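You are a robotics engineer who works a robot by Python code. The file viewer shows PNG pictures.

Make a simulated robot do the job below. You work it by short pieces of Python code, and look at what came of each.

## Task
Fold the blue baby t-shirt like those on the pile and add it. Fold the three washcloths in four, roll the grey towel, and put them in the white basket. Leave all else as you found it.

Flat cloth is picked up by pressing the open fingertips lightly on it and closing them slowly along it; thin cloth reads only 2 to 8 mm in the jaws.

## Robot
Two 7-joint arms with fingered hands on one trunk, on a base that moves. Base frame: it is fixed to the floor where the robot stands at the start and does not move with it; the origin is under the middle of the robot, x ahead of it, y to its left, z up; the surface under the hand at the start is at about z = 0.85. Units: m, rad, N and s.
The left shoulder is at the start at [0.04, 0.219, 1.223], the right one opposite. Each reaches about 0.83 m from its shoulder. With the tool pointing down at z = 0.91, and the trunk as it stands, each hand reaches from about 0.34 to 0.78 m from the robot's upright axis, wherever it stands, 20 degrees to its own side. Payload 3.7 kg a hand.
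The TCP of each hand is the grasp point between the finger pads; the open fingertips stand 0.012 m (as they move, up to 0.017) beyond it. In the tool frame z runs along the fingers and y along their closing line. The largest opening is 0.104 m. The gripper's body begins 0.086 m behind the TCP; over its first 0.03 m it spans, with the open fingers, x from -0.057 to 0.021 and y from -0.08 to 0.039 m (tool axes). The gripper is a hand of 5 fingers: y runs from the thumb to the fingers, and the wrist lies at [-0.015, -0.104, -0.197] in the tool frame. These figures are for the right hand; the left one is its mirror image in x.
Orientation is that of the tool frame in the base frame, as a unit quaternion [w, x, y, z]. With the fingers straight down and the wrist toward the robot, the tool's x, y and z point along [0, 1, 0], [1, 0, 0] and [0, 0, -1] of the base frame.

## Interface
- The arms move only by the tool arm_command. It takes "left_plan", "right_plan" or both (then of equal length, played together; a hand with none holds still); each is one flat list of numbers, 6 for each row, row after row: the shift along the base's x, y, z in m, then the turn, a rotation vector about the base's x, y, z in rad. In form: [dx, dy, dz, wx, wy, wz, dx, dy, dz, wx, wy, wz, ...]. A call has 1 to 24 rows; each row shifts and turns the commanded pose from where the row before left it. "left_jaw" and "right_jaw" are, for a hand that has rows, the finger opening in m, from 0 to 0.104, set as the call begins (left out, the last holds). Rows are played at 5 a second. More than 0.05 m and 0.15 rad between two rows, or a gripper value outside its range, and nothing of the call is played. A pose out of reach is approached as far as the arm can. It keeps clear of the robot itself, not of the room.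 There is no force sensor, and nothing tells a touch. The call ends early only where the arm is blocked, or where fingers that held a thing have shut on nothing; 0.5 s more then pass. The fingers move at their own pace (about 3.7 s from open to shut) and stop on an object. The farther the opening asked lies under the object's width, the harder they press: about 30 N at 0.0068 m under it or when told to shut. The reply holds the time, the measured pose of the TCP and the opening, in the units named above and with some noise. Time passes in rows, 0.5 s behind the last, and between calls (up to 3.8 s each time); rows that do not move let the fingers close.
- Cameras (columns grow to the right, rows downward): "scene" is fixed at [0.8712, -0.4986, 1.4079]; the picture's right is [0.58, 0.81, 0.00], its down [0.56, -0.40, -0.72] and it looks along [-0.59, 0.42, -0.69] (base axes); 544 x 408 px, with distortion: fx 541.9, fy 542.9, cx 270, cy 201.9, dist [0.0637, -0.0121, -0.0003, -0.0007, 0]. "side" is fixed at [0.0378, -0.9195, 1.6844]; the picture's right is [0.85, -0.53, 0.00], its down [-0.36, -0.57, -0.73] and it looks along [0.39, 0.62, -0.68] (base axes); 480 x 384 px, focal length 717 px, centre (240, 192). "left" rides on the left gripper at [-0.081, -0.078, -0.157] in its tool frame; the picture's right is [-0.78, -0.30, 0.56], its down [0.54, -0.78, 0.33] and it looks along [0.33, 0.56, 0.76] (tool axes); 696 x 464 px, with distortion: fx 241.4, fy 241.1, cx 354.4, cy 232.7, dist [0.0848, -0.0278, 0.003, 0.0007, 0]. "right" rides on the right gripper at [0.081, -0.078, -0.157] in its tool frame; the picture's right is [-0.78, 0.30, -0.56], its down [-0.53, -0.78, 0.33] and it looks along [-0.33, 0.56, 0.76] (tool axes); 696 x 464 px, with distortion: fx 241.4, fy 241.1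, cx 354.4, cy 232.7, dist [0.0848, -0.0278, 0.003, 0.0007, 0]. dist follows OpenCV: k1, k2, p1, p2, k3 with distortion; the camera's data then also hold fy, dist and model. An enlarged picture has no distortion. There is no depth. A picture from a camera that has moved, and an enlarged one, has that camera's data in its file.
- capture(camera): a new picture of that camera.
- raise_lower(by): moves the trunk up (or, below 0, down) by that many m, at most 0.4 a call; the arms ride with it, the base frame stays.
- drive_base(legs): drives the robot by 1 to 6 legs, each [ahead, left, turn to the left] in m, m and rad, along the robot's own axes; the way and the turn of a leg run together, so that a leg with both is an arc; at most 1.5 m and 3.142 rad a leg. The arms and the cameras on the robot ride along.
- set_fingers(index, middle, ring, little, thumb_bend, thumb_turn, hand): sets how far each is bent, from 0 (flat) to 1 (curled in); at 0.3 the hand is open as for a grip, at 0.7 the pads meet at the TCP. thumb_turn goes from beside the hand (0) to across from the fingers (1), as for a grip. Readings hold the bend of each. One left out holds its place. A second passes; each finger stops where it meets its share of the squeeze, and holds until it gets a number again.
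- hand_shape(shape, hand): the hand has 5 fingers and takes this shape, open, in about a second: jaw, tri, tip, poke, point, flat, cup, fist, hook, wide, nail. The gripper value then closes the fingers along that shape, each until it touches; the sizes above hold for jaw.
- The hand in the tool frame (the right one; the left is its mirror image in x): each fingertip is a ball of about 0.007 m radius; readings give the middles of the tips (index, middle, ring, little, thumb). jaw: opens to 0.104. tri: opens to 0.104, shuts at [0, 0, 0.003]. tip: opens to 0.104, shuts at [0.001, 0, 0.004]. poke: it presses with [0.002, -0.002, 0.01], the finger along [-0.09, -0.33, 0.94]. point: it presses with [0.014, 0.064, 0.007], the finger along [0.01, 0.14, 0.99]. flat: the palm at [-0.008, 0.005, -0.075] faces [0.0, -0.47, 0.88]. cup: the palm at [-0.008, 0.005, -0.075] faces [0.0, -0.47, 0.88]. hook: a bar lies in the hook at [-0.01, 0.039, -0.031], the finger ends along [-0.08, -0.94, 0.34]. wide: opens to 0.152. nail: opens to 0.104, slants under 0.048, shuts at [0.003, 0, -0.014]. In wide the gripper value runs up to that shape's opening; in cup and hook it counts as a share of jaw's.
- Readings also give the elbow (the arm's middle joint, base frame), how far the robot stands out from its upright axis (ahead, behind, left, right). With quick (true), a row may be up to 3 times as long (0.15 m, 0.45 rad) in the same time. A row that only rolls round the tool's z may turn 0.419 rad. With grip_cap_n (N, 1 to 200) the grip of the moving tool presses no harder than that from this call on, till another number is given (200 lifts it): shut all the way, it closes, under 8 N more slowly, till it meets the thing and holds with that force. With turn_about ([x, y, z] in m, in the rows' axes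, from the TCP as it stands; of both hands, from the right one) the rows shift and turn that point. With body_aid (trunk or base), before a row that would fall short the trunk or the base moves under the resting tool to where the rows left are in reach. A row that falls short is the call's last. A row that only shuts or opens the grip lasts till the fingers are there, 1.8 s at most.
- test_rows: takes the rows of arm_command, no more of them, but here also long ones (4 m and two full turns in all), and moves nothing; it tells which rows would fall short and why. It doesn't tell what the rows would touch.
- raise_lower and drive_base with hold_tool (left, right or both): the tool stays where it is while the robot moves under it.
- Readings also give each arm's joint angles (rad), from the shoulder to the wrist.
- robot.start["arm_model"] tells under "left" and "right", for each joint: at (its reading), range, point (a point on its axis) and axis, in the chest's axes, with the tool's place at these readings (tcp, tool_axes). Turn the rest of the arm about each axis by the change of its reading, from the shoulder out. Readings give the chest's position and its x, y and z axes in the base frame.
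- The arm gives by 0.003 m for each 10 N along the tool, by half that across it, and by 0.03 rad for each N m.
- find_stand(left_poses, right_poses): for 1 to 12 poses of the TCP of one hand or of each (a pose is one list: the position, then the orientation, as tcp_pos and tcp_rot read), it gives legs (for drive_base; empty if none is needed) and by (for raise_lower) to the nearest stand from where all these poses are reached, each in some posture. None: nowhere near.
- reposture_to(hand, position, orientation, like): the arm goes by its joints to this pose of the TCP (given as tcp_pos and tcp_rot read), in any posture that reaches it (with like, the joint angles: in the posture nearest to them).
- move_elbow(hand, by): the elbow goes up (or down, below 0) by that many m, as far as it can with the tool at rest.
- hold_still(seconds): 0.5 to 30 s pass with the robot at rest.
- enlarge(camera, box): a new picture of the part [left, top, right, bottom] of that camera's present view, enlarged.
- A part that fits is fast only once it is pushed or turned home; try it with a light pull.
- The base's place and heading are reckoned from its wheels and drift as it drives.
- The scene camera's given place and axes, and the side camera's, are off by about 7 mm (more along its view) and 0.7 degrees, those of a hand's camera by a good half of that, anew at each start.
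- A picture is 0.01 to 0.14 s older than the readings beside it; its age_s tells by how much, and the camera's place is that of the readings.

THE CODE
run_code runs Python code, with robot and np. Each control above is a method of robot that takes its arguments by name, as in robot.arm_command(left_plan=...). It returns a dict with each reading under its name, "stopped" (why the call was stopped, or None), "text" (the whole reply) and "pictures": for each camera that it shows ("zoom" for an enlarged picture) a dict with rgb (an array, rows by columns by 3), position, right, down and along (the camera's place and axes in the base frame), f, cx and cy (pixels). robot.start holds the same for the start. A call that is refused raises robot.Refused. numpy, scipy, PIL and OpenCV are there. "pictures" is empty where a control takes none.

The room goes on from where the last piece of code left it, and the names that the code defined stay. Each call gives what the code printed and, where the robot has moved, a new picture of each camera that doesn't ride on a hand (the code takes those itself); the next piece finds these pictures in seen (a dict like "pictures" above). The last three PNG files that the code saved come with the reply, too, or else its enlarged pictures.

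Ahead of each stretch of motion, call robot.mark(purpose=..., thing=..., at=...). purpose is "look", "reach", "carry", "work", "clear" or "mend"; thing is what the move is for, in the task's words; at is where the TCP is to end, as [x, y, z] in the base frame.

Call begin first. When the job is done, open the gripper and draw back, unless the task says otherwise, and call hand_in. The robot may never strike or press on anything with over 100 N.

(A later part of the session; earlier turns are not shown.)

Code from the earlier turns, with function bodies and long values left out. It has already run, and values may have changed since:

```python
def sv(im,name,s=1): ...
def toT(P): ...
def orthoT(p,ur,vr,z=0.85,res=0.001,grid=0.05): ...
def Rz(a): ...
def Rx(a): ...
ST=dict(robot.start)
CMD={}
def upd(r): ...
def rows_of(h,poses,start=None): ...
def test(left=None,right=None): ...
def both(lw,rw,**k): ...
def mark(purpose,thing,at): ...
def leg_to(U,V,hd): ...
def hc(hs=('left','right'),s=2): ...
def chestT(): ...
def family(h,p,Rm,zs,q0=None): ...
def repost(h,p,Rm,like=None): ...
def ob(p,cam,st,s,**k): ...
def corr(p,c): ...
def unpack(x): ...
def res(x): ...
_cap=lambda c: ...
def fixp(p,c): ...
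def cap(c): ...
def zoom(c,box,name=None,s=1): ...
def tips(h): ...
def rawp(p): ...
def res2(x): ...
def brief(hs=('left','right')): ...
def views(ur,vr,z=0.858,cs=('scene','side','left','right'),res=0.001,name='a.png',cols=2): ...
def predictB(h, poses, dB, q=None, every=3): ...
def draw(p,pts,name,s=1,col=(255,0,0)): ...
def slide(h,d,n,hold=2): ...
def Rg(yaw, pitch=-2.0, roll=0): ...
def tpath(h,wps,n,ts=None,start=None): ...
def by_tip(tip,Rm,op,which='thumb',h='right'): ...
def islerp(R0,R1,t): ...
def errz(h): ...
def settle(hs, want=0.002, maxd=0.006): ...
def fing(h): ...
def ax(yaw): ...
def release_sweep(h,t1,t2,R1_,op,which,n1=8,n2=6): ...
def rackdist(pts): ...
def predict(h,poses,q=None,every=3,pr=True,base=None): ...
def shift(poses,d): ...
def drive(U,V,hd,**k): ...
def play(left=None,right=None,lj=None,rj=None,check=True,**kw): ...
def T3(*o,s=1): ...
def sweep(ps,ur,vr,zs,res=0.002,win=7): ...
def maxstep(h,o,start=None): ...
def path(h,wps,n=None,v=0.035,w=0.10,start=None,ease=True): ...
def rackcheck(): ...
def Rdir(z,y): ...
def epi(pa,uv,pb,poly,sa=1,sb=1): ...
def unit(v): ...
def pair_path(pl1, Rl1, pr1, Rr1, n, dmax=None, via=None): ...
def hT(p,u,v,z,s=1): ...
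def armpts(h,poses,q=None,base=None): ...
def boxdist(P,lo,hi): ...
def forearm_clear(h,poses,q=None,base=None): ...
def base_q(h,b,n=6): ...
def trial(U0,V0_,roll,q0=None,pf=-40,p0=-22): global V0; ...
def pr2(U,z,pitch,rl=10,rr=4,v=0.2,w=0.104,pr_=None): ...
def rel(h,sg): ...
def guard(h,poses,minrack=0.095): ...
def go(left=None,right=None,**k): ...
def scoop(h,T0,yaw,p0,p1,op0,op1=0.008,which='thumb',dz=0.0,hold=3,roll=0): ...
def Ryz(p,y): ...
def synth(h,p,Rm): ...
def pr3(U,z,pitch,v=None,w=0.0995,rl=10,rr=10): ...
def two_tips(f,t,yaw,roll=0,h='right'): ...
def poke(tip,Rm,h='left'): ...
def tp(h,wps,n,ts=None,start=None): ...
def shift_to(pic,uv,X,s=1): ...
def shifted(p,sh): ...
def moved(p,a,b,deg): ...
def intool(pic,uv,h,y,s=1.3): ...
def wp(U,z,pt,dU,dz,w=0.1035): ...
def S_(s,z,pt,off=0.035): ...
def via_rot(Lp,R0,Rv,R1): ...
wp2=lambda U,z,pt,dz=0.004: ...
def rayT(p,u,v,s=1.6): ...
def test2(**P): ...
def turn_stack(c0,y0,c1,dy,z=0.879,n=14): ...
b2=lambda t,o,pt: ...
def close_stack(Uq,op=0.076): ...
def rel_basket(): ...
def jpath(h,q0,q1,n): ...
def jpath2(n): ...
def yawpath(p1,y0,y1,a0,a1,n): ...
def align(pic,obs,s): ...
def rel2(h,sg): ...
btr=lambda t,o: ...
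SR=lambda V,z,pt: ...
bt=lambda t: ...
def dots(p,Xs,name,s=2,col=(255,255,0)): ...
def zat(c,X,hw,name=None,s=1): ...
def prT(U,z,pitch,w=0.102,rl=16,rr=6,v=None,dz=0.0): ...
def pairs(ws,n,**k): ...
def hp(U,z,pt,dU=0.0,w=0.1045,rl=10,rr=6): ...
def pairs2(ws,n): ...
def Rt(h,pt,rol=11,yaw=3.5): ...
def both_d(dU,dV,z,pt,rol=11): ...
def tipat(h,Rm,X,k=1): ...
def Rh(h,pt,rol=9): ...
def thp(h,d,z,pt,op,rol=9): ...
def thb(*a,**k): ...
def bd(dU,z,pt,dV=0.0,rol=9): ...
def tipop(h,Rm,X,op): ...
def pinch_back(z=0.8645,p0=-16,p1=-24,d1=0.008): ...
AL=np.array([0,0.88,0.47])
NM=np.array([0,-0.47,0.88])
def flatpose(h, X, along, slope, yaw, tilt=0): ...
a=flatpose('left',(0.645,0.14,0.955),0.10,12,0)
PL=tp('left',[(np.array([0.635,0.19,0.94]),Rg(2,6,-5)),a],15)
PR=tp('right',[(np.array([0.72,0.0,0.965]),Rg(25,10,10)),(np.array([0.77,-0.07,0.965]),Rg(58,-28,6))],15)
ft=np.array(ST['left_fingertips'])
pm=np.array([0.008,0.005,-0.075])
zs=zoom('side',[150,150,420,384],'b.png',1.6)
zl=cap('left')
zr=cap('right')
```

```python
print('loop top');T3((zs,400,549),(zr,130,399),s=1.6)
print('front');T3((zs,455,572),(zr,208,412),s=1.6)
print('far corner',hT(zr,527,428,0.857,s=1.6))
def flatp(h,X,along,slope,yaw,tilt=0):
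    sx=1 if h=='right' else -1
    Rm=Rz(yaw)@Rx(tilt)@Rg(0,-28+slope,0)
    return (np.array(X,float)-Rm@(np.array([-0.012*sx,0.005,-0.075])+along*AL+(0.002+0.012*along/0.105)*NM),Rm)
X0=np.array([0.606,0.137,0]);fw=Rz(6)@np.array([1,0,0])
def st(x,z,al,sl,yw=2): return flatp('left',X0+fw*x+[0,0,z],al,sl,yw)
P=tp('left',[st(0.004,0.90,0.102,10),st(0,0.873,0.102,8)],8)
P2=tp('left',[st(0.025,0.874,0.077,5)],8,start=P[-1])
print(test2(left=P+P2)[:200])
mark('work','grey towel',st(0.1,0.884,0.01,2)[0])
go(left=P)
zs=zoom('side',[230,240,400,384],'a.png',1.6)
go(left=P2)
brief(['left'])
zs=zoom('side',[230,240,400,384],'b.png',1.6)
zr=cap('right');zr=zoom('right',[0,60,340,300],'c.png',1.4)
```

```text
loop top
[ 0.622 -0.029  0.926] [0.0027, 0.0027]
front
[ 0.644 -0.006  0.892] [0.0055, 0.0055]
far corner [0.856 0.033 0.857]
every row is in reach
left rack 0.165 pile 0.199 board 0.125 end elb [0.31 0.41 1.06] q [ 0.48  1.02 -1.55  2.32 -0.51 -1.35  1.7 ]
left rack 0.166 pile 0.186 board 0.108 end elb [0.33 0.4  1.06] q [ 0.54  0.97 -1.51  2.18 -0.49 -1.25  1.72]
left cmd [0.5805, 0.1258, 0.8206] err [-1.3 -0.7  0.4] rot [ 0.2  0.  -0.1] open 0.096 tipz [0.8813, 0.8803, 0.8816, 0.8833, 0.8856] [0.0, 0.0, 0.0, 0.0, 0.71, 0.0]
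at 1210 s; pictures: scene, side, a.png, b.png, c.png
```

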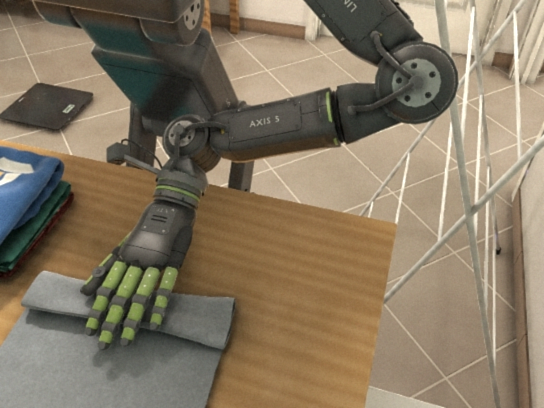

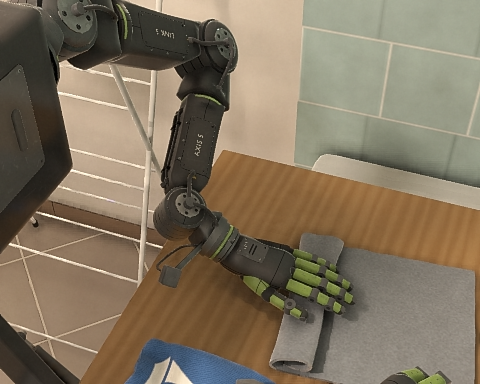

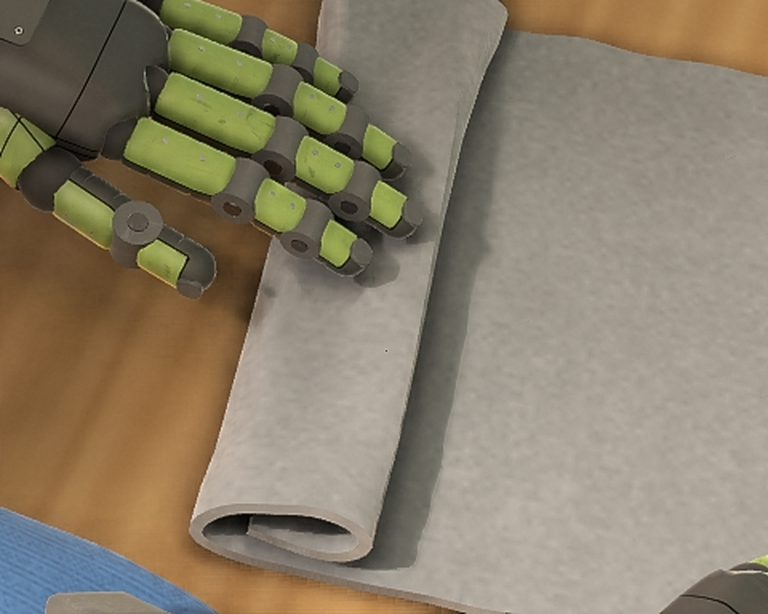

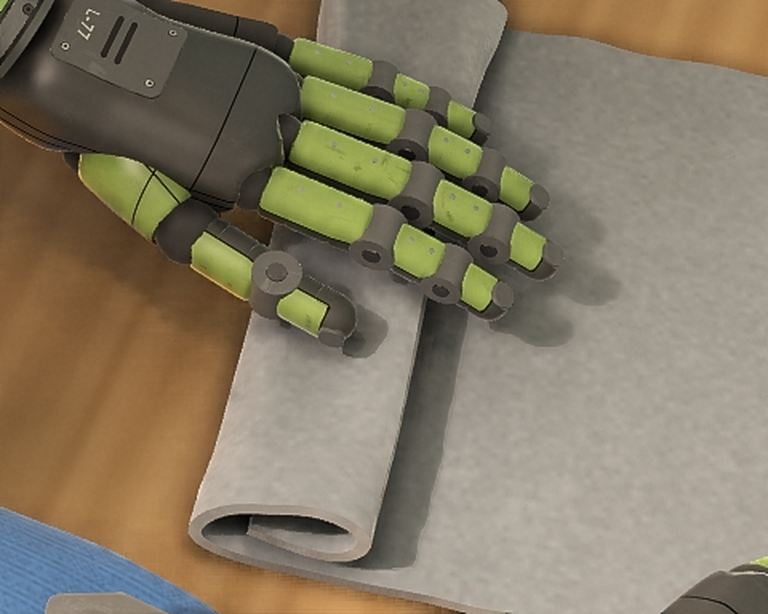

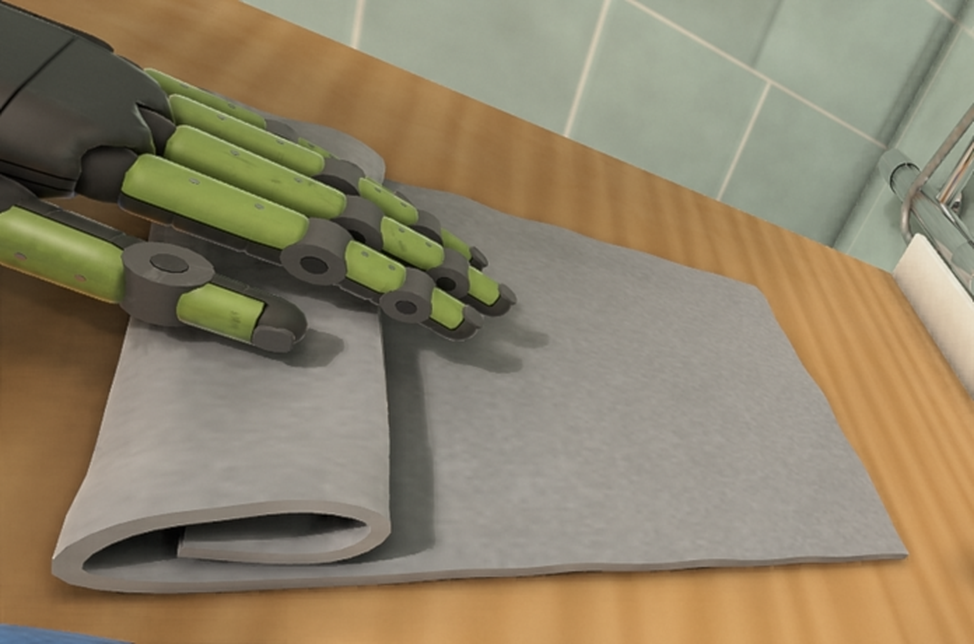

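```python
P=tp('left',[st(0.012,0.881,0.092,7),st(0.004,0.8675,0.104,7)],7)
go(left=P)
zr=zoom('right',[0,60,340,300],'a.png',1.4)
P2=tp('left',[st(0.024,0.868,0.084,3)],7)
go(left=P2)
brief(['left'])
zs=zoom('side',[230,240,400,384],'b.png',1.6)
zr=zoom('right',[0,60,340,300],'c.png',1.4)
```

```text
left rack 0.166 pile 0.188 board 0.115 end elb [0.31 0.41 1.06] q [ 0.48  1.01 -1.57  2.29 -0.55 -1.34  1.73]
left rack 0.166 pile 0.186 board 0.096 end elb [0.32 0.4  1.05] q [ 0.5   0.97 -1.53  2.16 -0.57 -1.26  1.76]
left cmd [0.5744, 0.1256, 0.814] err [-0.  -0.7  0.1] rot [-0.1  0.  -0. ] open 0.096 tipz [0.8772, 0.8772, 0.8773, 0.8779, 0.8801] [0.0, 0.0, 0.0, 0.0, 0.71, 0.0]
at 1215 s; pictures: scene, side, a.png, b.png, c.png
```

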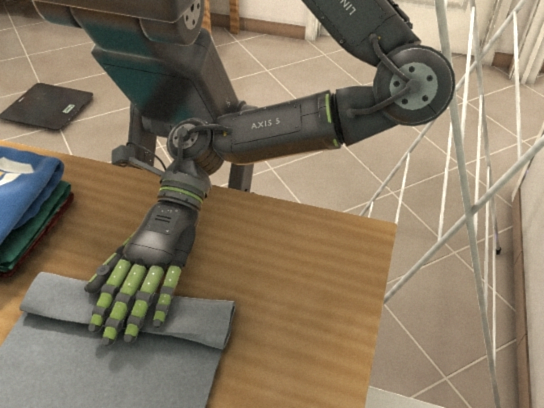

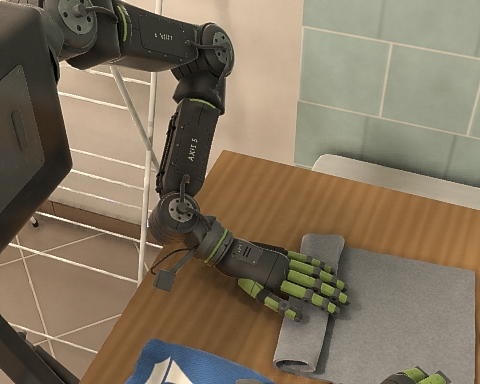

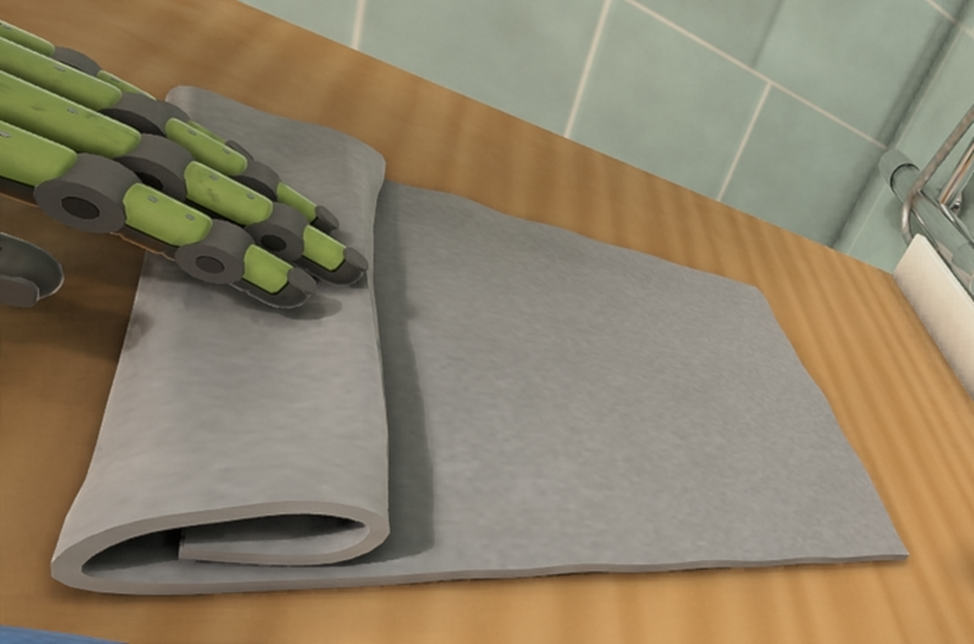

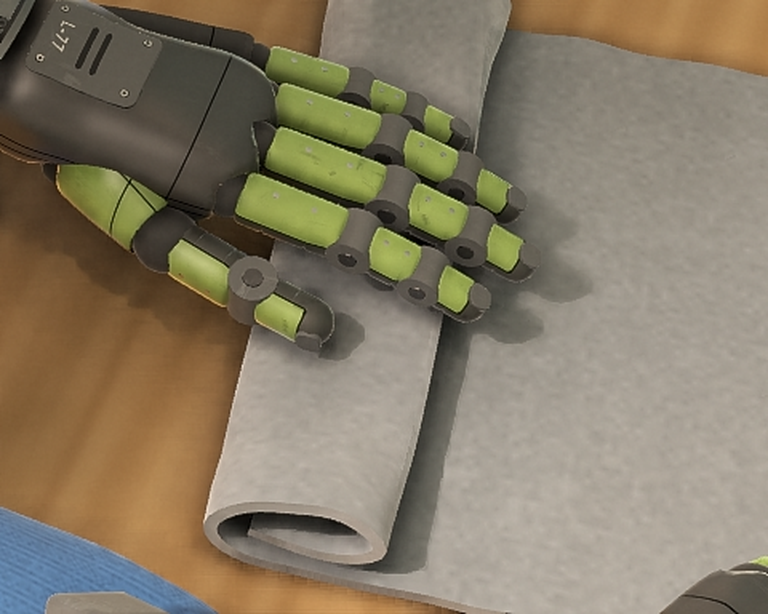

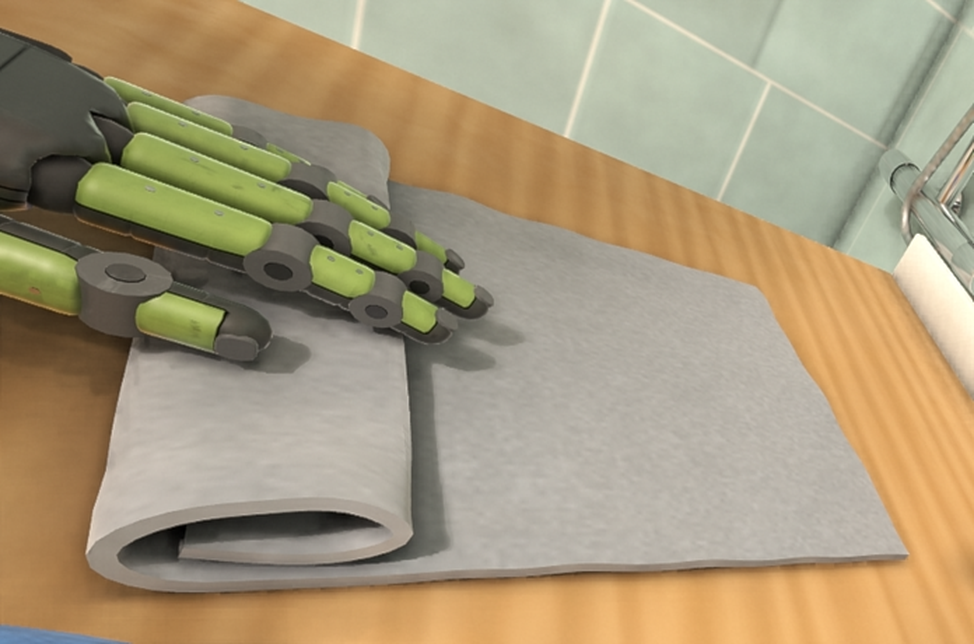

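```python
P2=tp('left',[st(0.025,0.8645,0.084,0.5),st(0.040,0.8665,0.069,-0.5)],8)
for p_,R_ in (P2[3],P2[-1]): print((p_+np.array(ST['left_fingertips'])@R_.T)[:,2], (p_+R_@np.array([-0.081,-0.078,-0.157])))
go(left=P2)
brief(['left'])
zs=zoom('side',[230,240,400,384],'b.png',1.6)
zr=zoom('right',[0,60,340,300],'c.png',1.4)
zl=cap('left');sv(zl['rgb'],'a.png',1.4)
```

```text
[0.875 0.875 0.875 0.874 0.875] [0.439 0.04  0.911]
[0.875 0.876 0.876 0.875 0.875] [0.468 0.042 0.908]
left rack 0.175 pile 0.182 board 0.078 end elb [0.33 0.39 1.05] q [ 0.54  0.93 -1.52  2.05 -0.61 -1.2   1.81]
left cmd [0.6087, 0.1279, 0.8076] err [-0.5 -0.1  0.4] rot [-0.1 -0.1 -0.1] open 0.096 tipz [0.8759, 0.8766, 0.8761, 0.8765, 0.8758] [0.0, 0.0, 0.0, 0.0, 0.71, 0.0]
at 1217 s; pictures: scene, side, b.png, c.png, a.png
```

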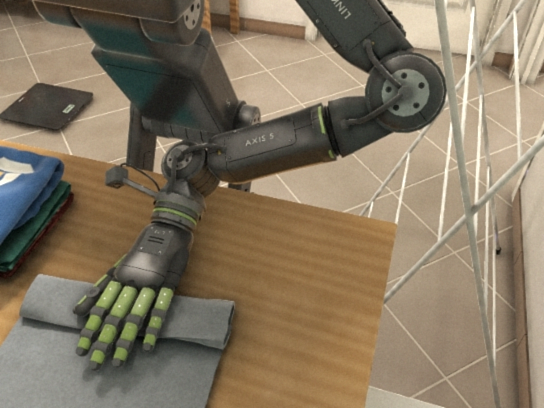

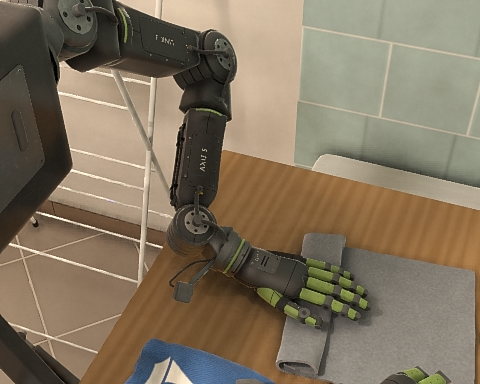

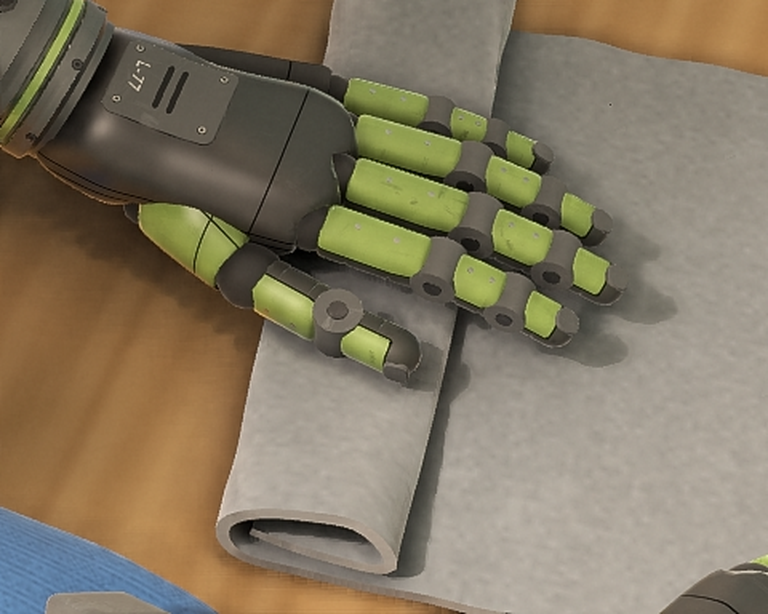

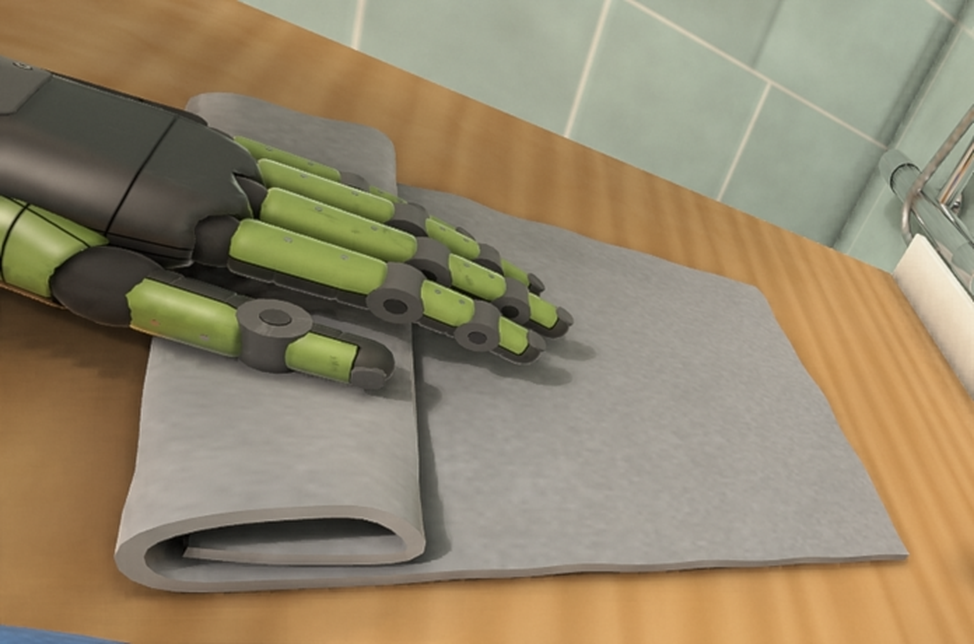

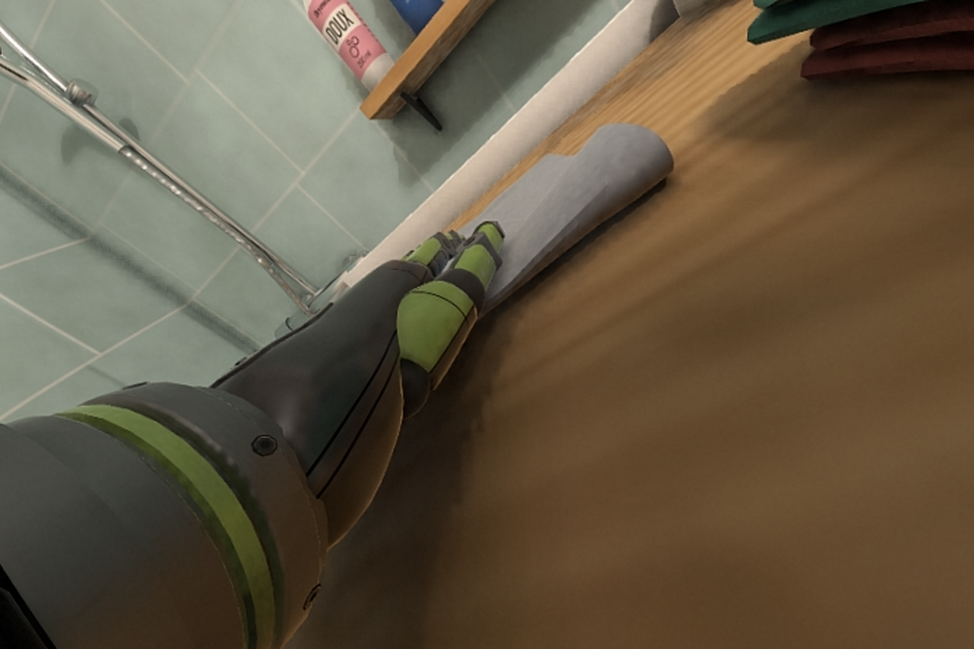

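```python
YW=7.0;fw=Rz(YW)@np.array([1,0,0])
CL=np.array([0.566,0.214,0]);CR=np.array([0.586,0.046,0])
a,b=thb(-0.018,0.905,-6,0.045)
p0,R0=CMD['left']
PL=tp('left',[(p0+[0.002,0,0.035],islerp(R0,a[1],0.15)),a],12)
PR=tp('right',[(np.array([0.68,0.0,0.95]),Rg(28,-14,9)),b],14)
print(test2(left=PL+[PL[-1]]*(len(PR)-len(PL)),right=PR)[:200],len(PL),len(PR))
for h,P_ in(('left',PL),('right',PR)): print(h,[np.round(p+R@np.array([0.081*(1 if h=='right' else -1),-0.078,-0.157]),3).tolist() for p,R in P_[-6::2]])
print(min((p+np.array(ST['left_fingertips'])@R.T)[:,2].min() for p,R in PL))
```

```text
every row is in reach 12 14
left [[0.479, 0.05, 0.969], [0.482, 0.087, 1.013], [0.487, 0.131, 1.054]]
right [[0.531, 0.033, 1.09], [0.514, 0.063, 1.083], [0.501, 0.084, 1.074]]
0.8775856939811062
at 1217 s; pictures: scene, side
```

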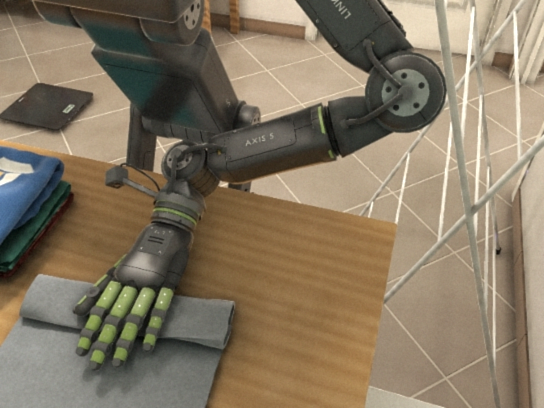

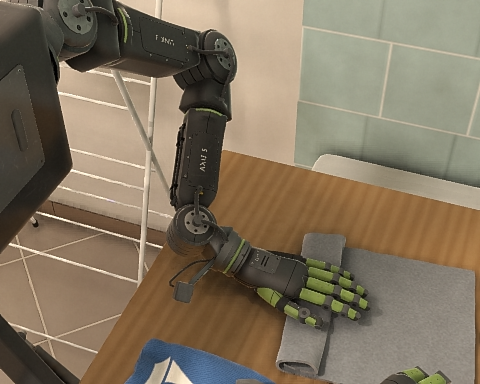

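```python
PR2=[CMD['right']]*4+PR
mark('mend','grey towel',[0.59,0.13,0.873])
go(left=PL,right=PR2,rj=0.036)
upd(robot.hand_shape(shape='jaw',hand='left'))
brief()
zl=cap('left');zr=cap('right')
a=orthoT(zl,(0.50,0.90),(-0.05,0.33),0.864,0.0007);b=orthoT(zr,(0.50,0.90),(-0.05,0.33),0.864,0.0007)
sv(np.hstack([a,b]),'c.png')
```

```text
left rack 0.129 pile 0.182 board 0.081 end elb [0.27 0.46 1.19] q [ 0.82  1.44 -1.35  2.34  0.35 -0.89  1.5 ]
right rack 0.519 pile 0.105 board 0.155 end elb [ 0.46 -0.29  1.01] q [ 0.8   0.08 -1.31  1.87  0.12 -1.61  1.35]
left cmd [0.5774, 0.2159, 0.9111] err [-0.5  0.2 -0.1] rot [ 0.1 -0.1 -0.1] open 0.0963 tipz [0.9169, 0.9122, 0.9157, 0.9311, 0.9029] [0.3, 0.29, 0.25, 0.25, 0.33, 0.89]
right cmd [0.5975, 0.0469, 0.9111] err [-0.1 -2.   0.1] rot [ 0.  -0.2  0.2] open 0.0372 tipz [0.9121, 0.9078, 0.9099, 0.9186, 0.906] [0.56, 0.56, 0.56, 0.56, 0.56, 1.0]
at 1222 s; pictures: scene, side, c.png
```

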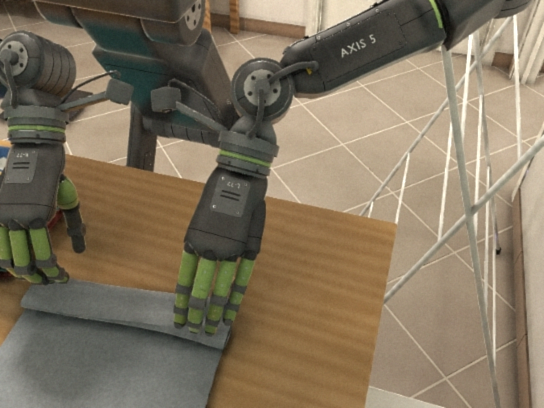

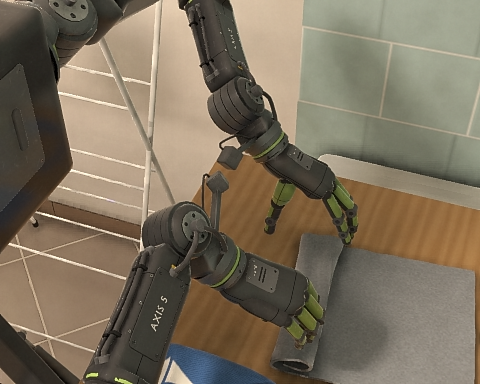

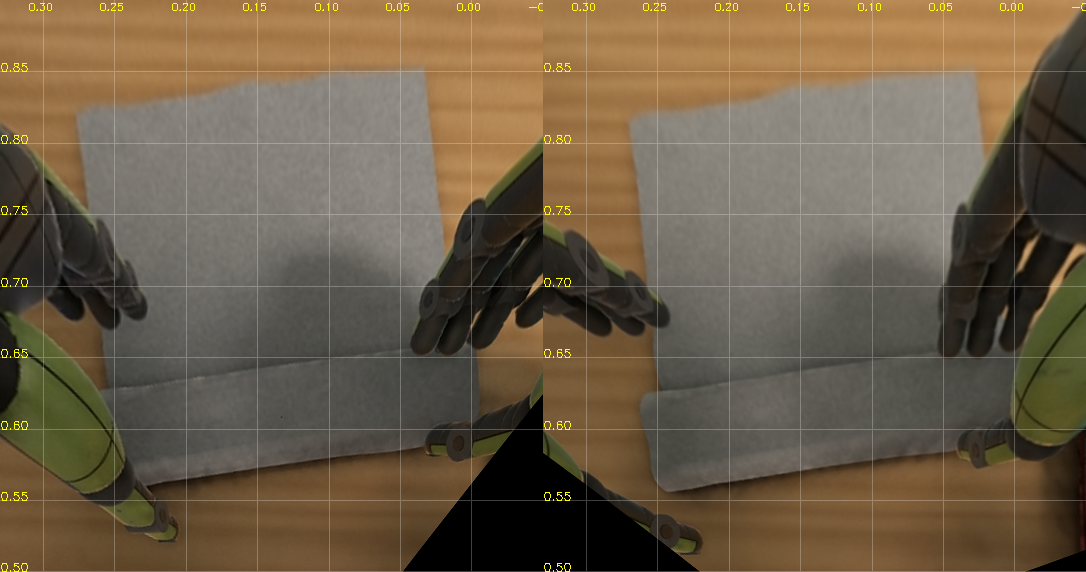

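```python
upd(robot.move_elbow(hand='right',by=0.09));print(toT(ST['right_elbow']))
CL=np.array([0.562,0.212,0]);CR=np.array([0.586,0.046,0])
mark('reach','grey towel',[0.59,0.13,0.873])
go(lj=0.036,**pairs2([thb(-0.016,0.885,-12,0.04)],10))
go(**pairs2([thb(-0.013,0.8645,-16,0.036)],3))
pinch_back()
pL0=CMD['left'][0].copy();pR0=CMD['right'][0].copy()
mark('work','grey towel',[0.66,0.135,0.895])
go(**pairs2([bd(-0.004,0.884,-18,0.001),bd(-0.008,0.897,-6,0.003)],5))
brief()
zs=zoom('side',[230,200,390,384],'b.png',1.6)
zl=cap('left');zr=cap('right');zc=zoom('scene',[0,210,280,390],'c.png',1.6)
```

```text
[ 0.534 -0.304  1.127]
left rack 0.127 pile 0.316 board 0.207 end elb [0.27 0.46 1.18] q [ 0.72  1.43 -1.41  2.35  0.02 -0.88  1.7 ]
right rack 0.516 pile 0.135 board 0.207 end elb [ 0.53 -0.3   1.11] q [ 1.22  0.09 -1.82  1.88  0.27 -1.49  1.9 ]
left rack 0.127 pile 0.304 board 0.178 end elb [0.27 0.46 1.16] q [ 0.63  1.39 -1.43  2.31 -0.21 -0.89  1.83]
right rack 0.516 pile 0.106 board 0.178 end elb [ 0.53 -0.29  1.1 ] q [ 1.18  0.08 -1.9   1.85  0.15 -1.49  1.96]
left rack 0.127 pile 0.297 board 0.154 end elb [0.27 0.46 1.15] q [ 0.55  1.37 -1.44  2.28 -0.5  -0.94  1.99]
right rack 0.516 pile 0.083 board 0.154 end elb [ 0.52 -0.29  1.09] q [ 1.16  0.06 -1.96  1.84 -0.02 -1.54  2.01]
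left rack 0.125 pile 0.299 board 0.161 end elb [0.27 0.46 1.18] q [ 0.77  1.43 -1.36  2.33  0.28 -0.88  1.54]
right rack 0.515 pile 0.090 board 0.161 end elb [ 0.53 -0.3   1.12] q [ 1.24  0.11 -1.77  1.87  0.41 -1.45  1.85]
left cmd [0.5703, 0.2165, 0.897] err [-0.3 -0.9  0.5] rot [-0.3 -0.2 -0.3] open 0.0 tipz [0.895, 0.8911, 0.8932, 0.9025, 0.8932] [0.7, 0.7, 0.72, 0.72, 0.7, 1.0]
right cmd [0.5944, 0.0436, 0.897] err [-1.4 -1.7  0.4] rot [0.  0.2 0. ] open 0.0 tipz [0.894, 0.8919, 0.8937, 0.9039, 0.8926] [0.68, 0.71, 0.72, 0.72, 0.7, 1.0]
at 1231 s; pictures: scene, side, b.png, c.png
```

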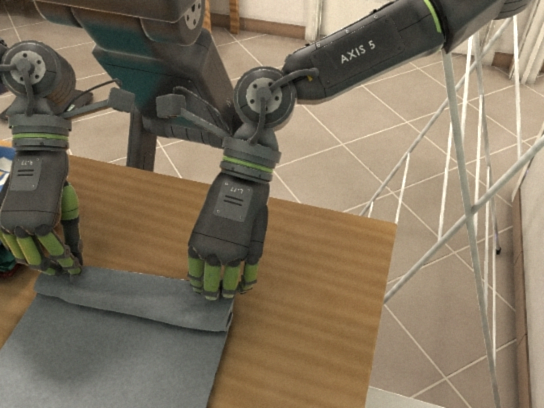

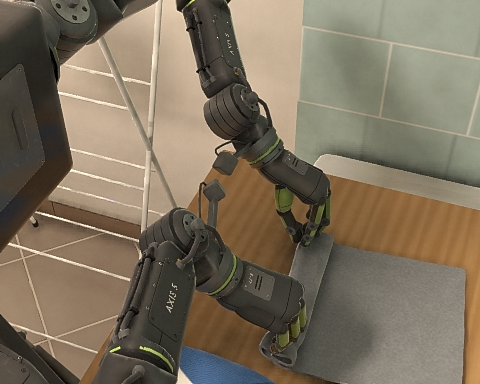

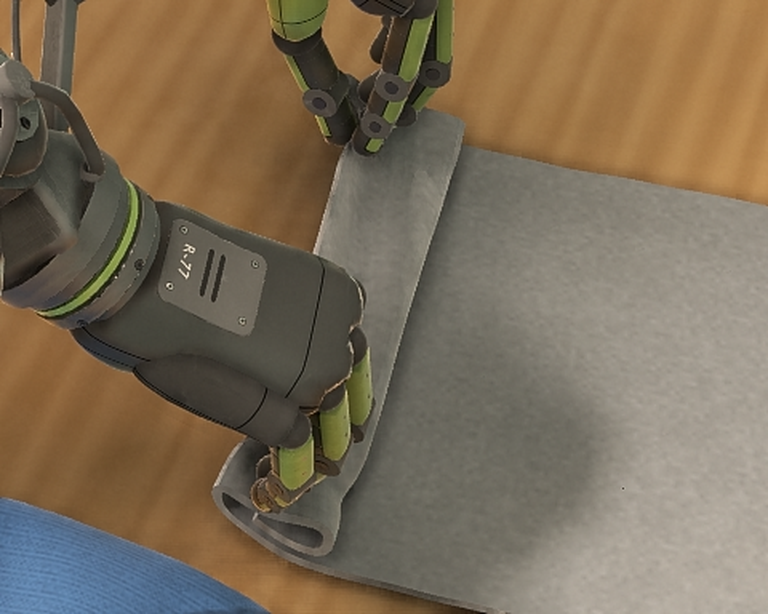

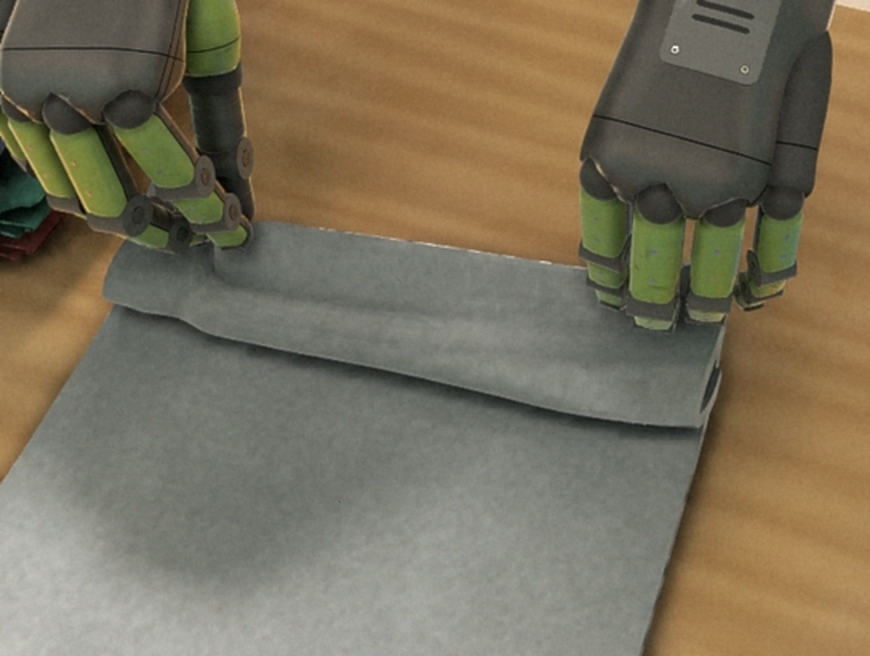

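```python
def bd2(dU,z,pt,dV=0.0,eL=0.0,zL=0.0):
    a,b=bd(dU,z,pt,dV);return (a[0]+fw*eL+[0,0,zL],a[1]),b
P=pairs2([bd2(0.008,0.911,10,0.004,0.002,0.003),bd2(0.032,0.913,27,0.004,0.008,0.005),bd2(0.062,0.901,40,0.003,0.014,0.003)],12)
print(test2(**P)[:200])
go(**P)
brief()
zs=zoom('side',[260,320,340,384],'b.png',1.4)
zl=cap('left');zr=cap('right');zc=zoom('scene',[0,210,280,390],'c.png',1.6)
a=orthoT(zl,(0.50,0.90),(-0.05,0.33),0.88,0.0007);b=orthoT(zr,(0.50,0.90),(-0.05,0.33),0.88,0.0007)
sv(np.hstack([a,b]),'a.png')
```

```text
every row is in reach
left rack 0.130 pile 0.334 board 0.234 end elb [0.42 0.39 1.14] q [ 1.15  0.91 -1.27  1.41  1.45 -1.47  0.67]
right rack 0.527 pile 0.161 board 0.233 end elb [ 0.53 -0.22  1.14] q [ 1.28 -0.16 -1.42  0.81  1.35 -1.45  0.93]
left cmd [0.6536, 0.2267, 0.904] err [-0.2 -1.3  0.6] rot [-0.3 -0.  -0.1] open 0.0 tipz [0.901, 0.8972, 0.9017, 0.9077, 0.9079] [0.7, 0.71, 0.72, 0.72, 0.7, 1.0]
right cmd [0.6639, 0.0521, 0.901] err [-1.1  0.3  0.9] rot [ 0.2 -0.2  0.2] open 0.0 tipz [0.895, 0.8974, 0.8992, 0.905, 0.9035] [0.67, 0.71, 0.72, 0.72, 0.7, 1.0]
at 1234 s; pictures: scene, side, b.png, c.png, a.png
```

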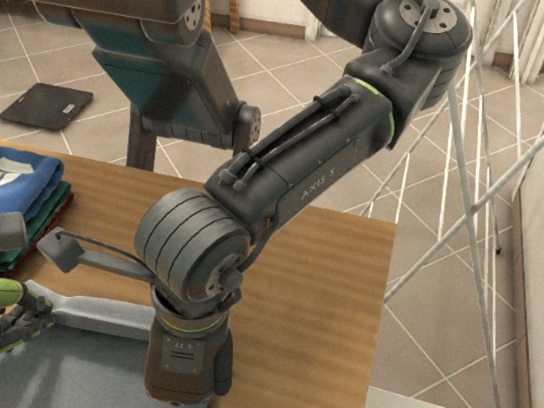

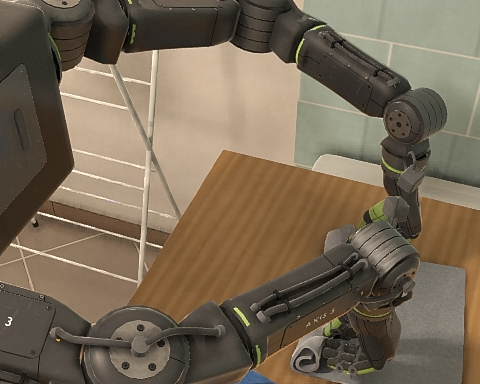

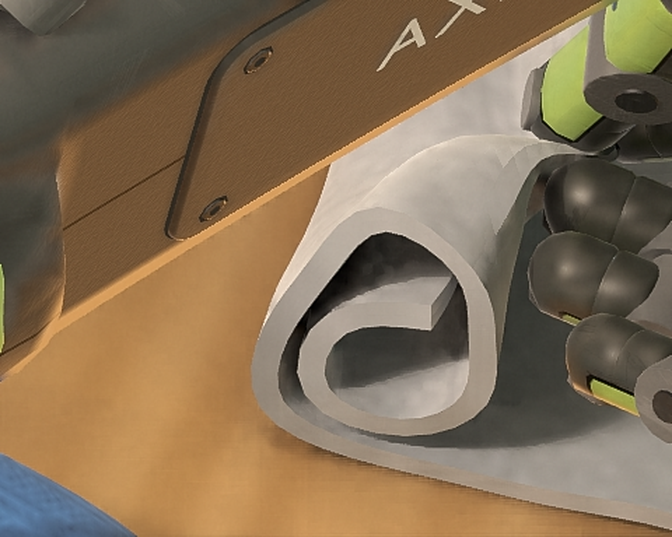

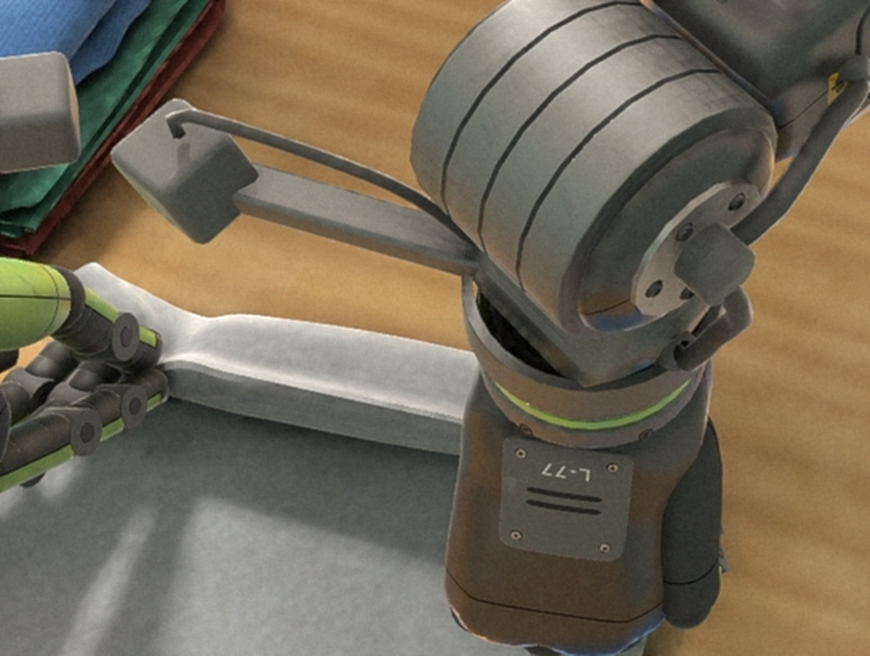

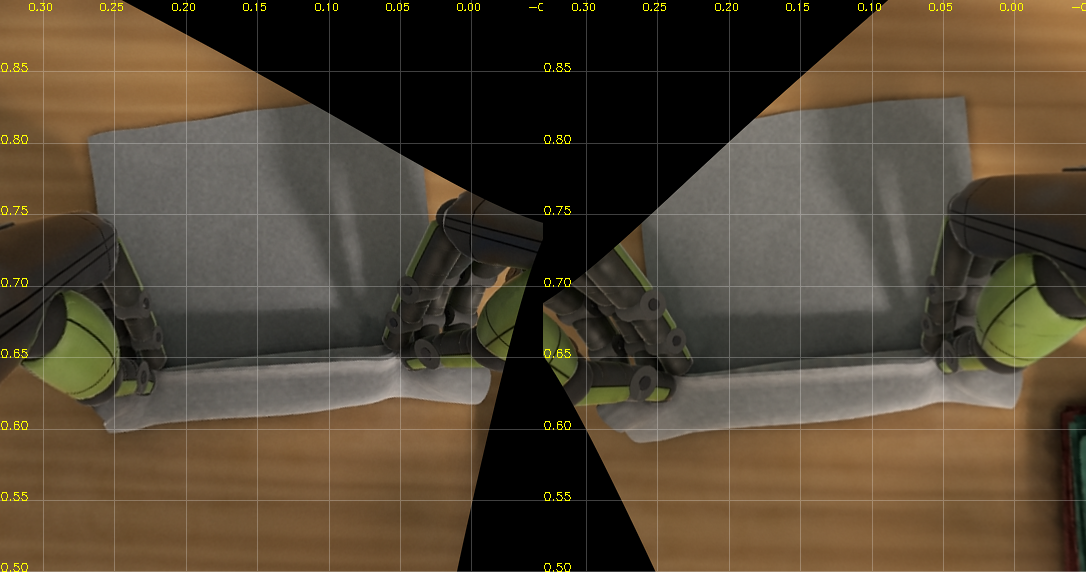

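```python
go(**pairs2([bd2(0.074,0.897,41,0.002,0.014,0.002)],3))
p0,R0=CMD['left']
go(left=[(p0+[0.001,0,0.002],R0)]*3,lj=0.016)
a=flatp('left',(0.65,0.15,0.955),0.10,12,2)
PL=tp('left',[(p0+[0.010,0.001,0.010],Rg(YW,38,-9)),(p0+[0.008,0.002,0.04],Rg(YW,26,-9)),(np.array([0.62,0.19,0.945]),Rg(3,4,-5)),a],17)
print(test2(left=PL)[:200])
mark('reach','grey towel',a[0])
go(left=PL)
upd(robot.hand_shape(shape='flat',hand='left'))
brief()
zs=zoom('side',[230,200,400,384],'b.png',1.6)
zl=cap('left');zr=cap('right');zc=zoom('scene',[0,210,280,390],'c.png',1.6)
sv(np.hstack([zl['rgb'],zr['rgb']]),'a.png',1.2)
```

```text
left rack 0.202 pile 0.381 board 0.260 end elb [0.43 0.38 1.15] q [ 1.18  0.87 -1.31  1.33  1.48 -1.46  0.64]
right rack 0.608 pile 0.198 board 0.258 end elb [ 0.53 -0.2   1.15] q [ 1.29 -0.21 -1.43  0.67  1.39 -1.43  0.85]
left rack 0.204 pile 0.383 board 0.262 end elb [0.43 0.38 1.15] q [ 1.19  0.86 -1.31  1.32  1.48 -1.47  0.63]
every row is in reach
left rack 0.163 pile 0.242 board 0.223 end elb [0.34 0.43 1.11] q [ 0.77  1.11 -1.44  2.48 -0.03 -1.38  1.53]
left cmd [0.5716, 0.1353, 0.9155] err [-0.4 -0.5  0.7] rot [-0.1  0.1  0.1] open 0.096 tipz [0.9639, 0.9585, 0.9569, 0.9663, 0.9738] [0.02, 0.04, 0.06, 0.09, 0.34, 0.18]
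right cmd [0.6758, 0.0545, 0.897] err [-0.3 -1.6 -0.3] rot [ 0.2 -0.3 -0.1] open 0.0 tipz [0.8898, 0.8922, 0.8941, 0.8998, 0.8984] [0.68, 0.71, 0.72, 0.72, 0.7, 1.0]
at 1241 s; pictures: scene, side, b.png, c.png, a.png
```

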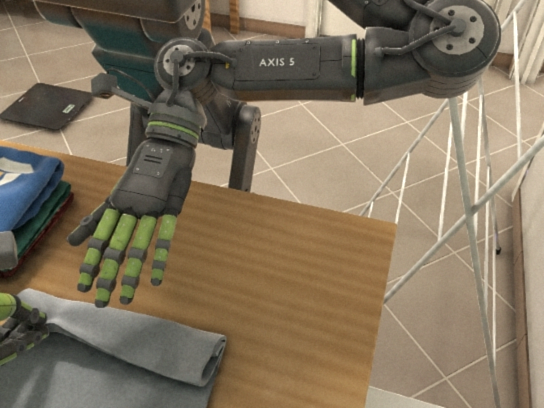

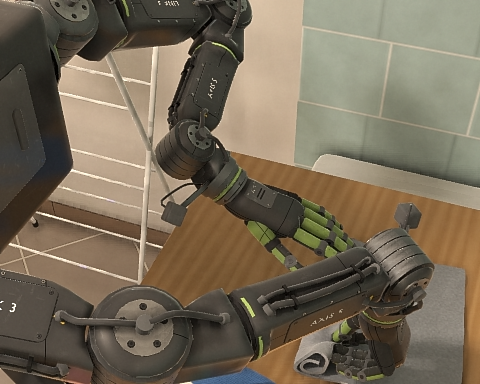

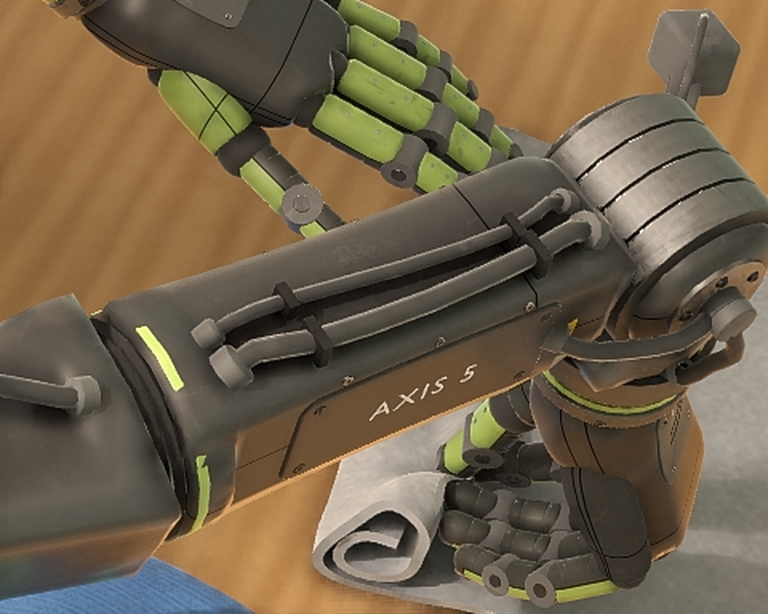

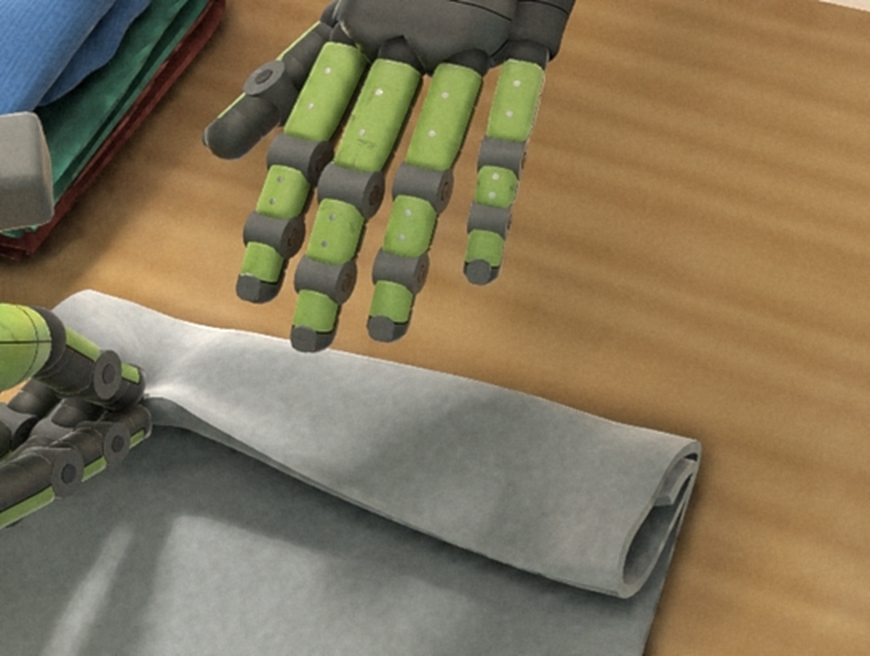

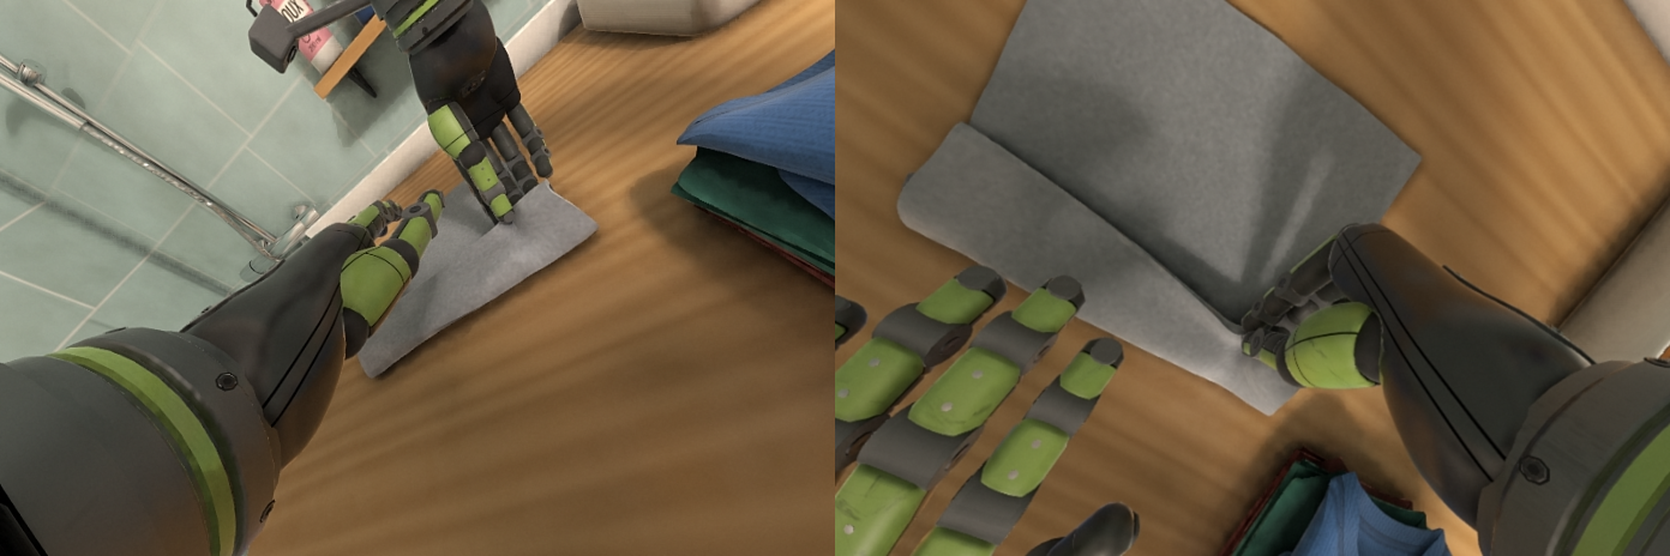

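```python
zc=zoom('scene',[150,310,250,400],'c.png',1.4)
zr=zoom('right',[20,70,200,220],'b.png',1.4)
pr=cap('right');sc=cap('scene')
a=orthoT(sc,(0.55,0.80),(-0.05,0.33),0.875,0.0007);b=orthoT(pr,(0.55,0.80),(-0.05,0.33),0.875,0.0007)
sv(np.hstack([a,b]),'a.png')
```

```text
at 1241 s; pictures: c.png, b.png, a.png
```

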